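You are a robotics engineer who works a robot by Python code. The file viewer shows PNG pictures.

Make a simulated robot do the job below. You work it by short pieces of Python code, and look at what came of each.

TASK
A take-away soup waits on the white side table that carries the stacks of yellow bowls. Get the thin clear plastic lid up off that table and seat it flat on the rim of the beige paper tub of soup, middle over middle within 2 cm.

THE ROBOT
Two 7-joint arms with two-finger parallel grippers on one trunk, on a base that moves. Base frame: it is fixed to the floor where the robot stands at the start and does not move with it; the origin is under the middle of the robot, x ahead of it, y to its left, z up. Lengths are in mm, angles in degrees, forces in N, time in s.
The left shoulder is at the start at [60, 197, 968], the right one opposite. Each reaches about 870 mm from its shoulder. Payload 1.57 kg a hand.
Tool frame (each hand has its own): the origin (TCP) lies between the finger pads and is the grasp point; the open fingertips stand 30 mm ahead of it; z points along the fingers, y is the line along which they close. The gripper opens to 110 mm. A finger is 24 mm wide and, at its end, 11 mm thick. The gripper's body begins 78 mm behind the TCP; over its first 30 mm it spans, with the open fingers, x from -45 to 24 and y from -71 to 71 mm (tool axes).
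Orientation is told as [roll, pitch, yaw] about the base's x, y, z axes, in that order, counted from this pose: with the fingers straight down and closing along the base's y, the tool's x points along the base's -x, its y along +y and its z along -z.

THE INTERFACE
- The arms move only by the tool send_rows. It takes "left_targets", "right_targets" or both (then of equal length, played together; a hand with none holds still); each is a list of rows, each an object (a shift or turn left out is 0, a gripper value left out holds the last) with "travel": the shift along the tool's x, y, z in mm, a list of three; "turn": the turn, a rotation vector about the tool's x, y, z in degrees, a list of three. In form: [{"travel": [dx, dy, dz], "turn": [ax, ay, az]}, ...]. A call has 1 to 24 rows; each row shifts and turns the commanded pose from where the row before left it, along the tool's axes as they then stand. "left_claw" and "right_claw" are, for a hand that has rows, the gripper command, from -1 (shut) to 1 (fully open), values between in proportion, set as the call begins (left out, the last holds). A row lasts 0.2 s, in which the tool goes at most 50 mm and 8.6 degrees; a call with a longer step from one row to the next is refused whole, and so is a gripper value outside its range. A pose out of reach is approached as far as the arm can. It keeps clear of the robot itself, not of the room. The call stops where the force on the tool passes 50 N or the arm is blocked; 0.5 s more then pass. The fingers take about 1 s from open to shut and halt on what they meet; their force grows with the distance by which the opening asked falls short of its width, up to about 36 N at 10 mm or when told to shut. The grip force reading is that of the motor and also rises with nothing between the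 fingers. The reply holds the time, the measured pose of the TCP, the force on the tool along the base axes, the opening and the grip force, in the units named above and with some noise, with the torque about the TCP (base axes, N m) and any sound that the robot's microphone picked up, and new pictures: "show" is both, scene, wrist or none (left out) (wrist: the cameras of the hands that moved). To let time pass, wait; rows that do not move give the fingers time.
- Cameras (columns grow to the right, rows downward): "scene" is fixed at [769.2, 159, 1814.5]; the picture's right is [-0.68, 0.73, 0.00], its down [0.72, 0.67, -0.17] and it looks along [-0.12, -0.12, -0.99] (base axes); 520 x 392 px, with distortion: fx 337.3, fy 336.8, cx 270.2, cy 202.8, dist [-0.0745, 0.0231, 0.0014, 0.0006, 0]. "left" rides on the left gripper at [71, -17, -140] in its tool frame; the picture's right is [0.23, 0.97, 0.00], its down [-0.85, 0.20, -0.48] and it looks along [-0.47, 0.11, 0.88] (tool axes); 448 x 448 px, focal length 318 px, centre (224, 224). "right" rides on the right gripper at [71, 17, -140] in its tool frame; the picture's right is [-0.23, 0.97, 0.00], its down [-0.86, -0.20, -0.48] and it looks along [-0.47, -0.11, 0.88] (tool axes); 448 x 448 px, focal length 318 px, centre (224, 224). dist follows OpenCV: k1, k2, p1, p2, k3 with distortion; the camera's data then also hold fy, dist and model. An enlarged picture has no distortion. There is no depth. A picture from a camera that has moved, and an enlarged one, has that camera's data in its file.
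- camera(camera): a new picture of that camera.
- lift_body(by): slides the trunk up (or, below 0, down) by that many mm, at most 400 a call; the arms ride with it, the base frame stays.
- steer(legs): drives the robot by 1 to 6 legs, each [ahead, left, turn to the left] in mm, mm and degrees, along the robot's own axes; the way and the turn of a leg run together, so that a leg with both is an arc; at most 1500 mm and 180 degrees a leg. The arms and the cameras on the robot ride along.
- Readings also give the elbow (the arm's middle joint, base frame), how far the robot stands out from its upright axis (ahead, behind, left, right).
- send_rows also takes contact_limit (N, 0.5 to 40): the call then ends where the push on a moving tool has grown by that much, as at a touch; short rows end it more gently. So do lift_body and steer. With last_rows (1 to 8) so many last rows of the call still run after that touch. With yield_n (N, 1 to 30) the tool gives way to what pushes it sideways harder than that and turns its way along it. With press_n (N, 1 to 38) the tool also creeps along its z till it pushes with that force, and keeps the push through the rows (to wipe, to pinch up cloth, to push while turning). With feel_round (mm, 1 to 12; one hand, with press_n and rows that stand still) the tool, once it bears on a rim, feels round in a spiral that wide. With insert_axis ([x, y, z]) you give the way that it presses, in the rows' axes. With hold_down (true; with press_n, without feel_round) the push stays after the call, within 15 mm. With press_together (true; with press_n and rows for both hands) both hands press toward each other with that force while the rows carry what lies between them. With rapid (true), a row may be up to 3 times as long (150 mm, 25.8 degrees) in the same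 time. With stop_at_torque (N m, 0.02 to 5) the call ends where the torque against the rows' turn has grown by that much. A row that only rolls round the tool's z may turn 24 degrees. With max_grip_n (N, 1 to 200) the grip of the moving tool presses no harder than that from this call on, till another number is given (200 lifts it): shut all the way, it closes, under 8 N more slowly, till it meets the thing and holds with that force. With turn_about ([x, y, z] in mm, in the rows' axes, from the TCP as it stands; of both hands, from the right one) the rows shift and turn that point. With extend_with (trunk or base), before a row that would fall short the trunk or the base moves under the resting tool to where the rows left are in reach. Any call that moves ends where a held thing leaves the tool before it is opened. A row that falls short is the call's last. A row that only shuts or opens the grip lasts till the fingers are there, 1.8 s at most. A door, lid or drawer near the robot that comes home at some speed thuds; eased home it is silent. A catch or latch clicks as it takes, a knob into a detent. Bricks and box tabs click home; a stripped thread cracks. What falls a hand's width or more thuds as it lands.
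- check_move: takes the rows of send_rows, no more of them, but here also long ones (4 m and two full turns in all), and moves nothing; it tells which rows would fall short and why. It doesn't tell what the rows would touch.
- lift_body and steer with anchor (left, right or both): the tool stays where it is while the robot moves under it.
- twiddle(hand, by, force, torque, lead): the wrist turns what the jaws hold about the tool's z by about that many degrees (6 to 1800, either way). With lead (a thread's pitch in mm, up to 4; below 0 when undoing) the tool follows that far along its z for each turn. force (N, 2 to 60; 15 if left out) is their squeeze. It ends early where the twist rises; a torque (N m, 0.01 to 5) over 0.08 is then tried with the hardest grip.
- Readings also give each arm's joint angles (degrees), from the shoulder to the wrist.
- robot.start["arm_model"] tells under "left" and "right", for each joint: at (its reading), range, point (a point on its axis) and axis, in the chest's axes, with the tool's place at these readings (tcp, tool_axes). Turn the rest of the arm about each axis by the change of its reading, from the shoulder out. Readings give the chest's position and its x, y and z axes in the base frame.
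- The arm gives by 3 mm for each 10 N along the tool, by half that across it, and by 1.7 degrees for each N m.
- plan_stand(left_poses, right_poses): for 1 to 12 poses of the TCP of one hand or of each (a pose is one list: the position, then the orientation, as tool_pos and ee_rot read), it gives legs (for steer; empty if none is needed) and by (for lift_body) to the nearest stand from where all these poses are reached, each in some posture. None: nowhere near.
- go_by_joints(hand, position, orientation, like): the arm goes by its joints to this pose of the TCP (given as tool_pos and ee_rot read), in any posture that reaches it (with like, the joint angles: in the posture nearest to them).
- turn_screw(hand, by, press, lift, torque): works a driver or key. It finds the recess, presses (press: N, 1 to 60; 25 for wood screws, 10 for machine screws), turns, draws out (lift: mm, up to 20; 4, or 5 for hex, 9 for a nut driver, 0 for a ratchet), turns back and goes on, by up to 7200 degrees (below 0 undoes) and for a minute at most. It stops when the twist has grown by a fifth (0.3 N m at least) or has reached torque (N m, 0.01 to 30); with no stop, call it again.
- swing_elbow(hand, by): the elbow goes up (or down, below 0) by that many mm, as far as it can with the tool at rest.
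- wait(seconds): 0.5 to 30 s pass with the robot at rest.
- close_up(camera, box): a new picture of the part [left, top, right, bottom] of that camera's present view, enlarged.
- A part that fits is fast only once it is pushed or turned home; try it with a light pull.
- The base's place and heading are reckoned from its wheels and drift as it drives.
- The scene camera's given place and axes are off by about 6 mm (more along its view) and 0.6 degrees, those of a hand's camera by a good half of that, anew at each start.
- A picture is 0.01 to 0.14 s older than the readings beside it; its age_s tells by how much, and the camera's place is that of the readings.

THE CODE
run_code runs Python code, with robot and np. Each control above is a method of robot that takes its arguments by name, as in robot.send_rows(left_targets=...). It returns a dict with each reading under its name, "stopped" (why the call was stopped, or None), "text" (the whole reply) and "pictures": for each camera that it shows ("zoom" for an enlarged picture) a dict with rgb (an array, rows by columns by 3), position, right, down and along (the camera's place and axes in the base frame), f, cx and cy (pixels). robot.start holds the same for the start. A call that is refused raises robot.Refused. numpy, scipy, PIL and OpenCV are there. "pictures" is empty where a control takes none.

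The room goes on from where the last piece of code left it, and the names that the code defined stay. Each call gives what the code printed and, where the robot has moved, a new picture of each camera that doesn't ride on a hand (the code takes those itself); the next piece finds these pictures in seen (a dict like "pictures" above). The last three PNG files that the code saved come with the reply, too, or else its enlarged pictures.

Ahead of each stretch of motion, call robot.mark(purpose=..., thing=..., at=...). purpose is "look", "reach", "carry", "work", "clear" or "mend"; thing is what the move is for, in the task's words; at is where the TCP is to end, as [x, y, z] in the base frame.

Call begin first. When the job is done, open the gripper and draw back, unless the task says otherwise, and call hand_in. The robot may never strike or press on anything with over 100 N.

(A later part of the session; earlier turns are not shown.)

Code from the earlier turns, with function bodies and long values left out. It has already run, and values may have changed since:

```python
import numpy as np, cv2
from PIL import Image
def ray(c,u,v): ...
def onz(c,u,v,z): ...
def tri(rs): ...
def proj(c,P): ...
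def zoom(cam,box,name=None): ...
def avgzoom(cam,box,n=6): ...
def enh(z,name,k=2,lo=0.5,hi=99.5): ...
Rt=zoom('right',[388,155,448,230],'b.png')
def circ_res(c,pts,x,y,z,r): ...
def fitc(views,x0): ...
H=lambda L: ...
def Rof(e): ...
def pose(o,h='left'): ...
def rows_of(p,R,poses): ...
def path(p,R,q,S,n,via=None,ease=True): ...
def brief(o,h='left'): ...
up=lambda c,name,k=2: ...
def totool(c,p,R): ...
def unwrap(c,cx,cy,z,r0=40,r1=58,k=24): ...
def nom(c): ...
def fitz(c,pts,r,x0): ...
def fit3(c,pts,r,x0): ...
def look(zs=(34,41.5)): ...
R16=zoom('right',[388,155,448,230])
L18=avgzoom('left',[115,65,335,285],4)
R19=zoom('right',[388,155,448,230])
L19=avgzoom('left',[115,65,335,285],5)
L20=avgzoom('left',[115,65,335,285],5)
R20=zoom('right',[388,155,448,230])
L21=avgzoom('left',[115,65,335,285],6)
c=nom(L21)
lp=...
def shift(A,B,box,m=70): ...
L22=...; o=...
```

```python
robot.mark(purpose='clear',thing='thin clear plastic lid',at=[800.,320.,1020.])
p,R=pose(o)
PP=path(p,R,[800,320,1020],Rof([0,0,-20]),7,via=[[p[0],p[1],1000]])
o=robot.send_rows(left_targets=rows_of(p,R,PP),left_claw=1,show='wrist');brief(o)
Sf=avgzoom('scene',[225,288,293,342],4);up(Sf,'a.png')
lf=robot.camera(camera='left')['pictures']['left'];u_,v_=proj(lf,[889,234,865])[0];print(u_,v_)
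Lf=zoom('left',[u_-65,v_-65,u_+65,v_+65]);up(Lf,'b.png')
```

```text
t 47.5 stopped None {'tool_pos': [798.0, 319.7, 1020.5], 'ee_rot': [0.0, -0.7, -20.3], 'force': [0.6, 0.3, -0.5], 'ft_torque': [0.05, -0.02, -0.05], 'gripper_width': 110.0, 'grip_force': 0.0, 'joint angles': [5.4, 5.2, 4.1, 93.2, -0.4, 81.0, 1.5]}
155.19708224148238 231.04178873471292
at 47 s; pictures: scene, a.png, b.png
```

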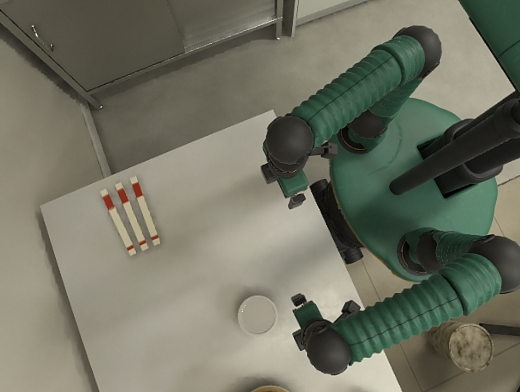

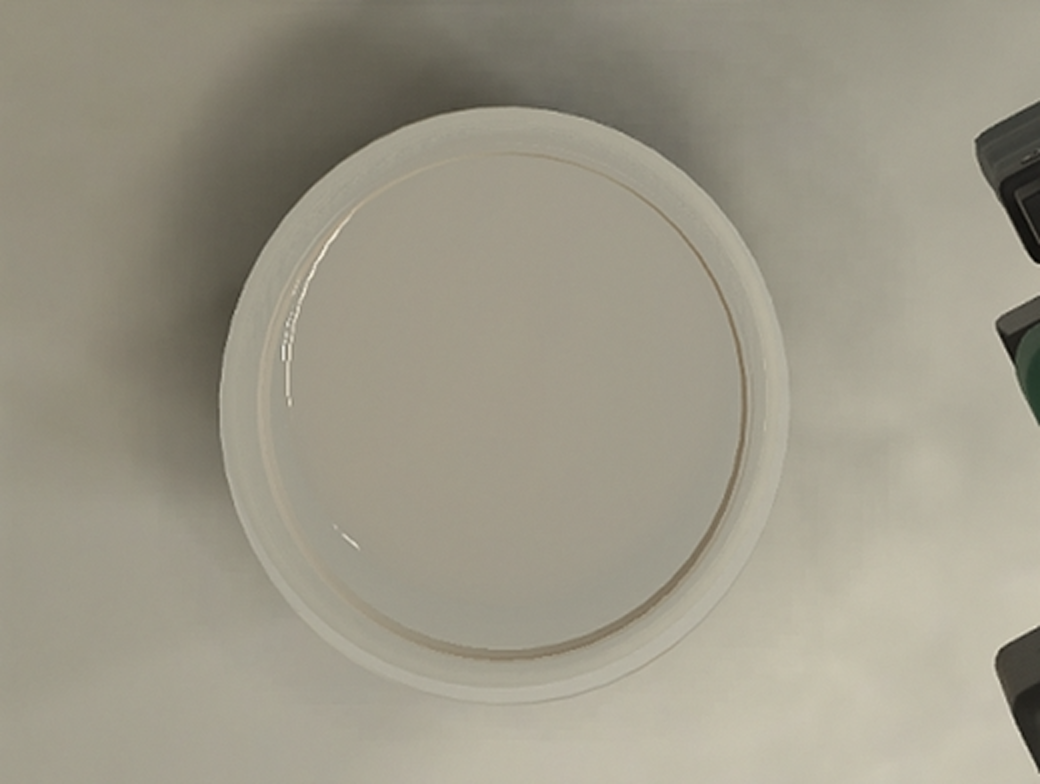

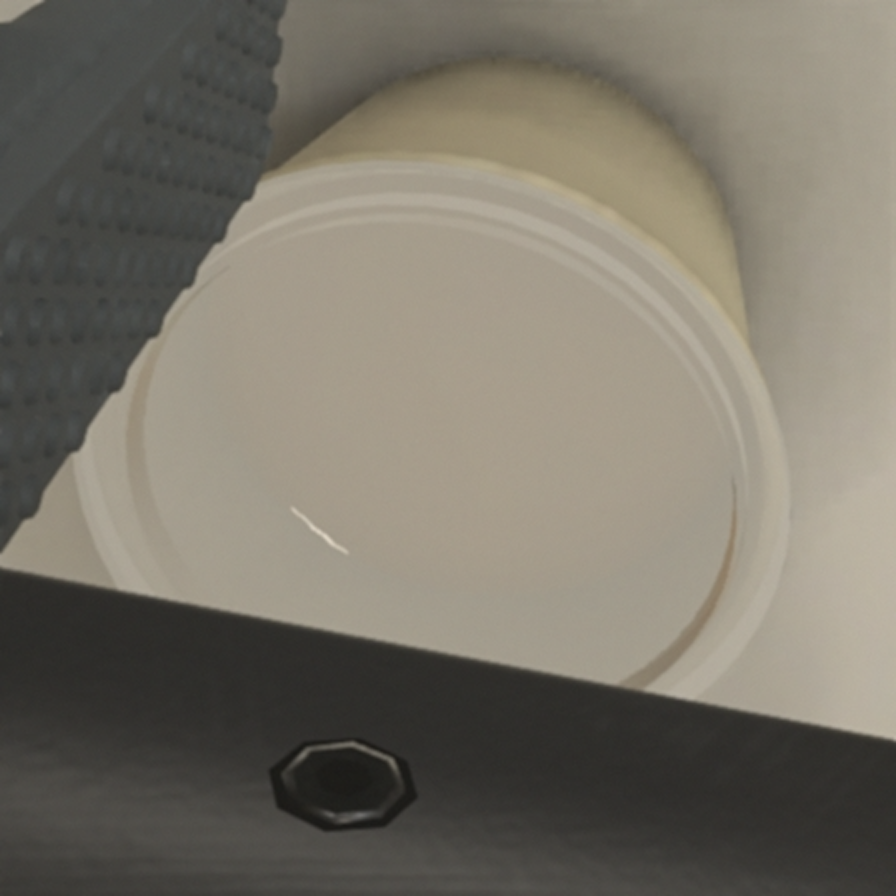

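Request:
hand_in()

```text
Handed in.
```

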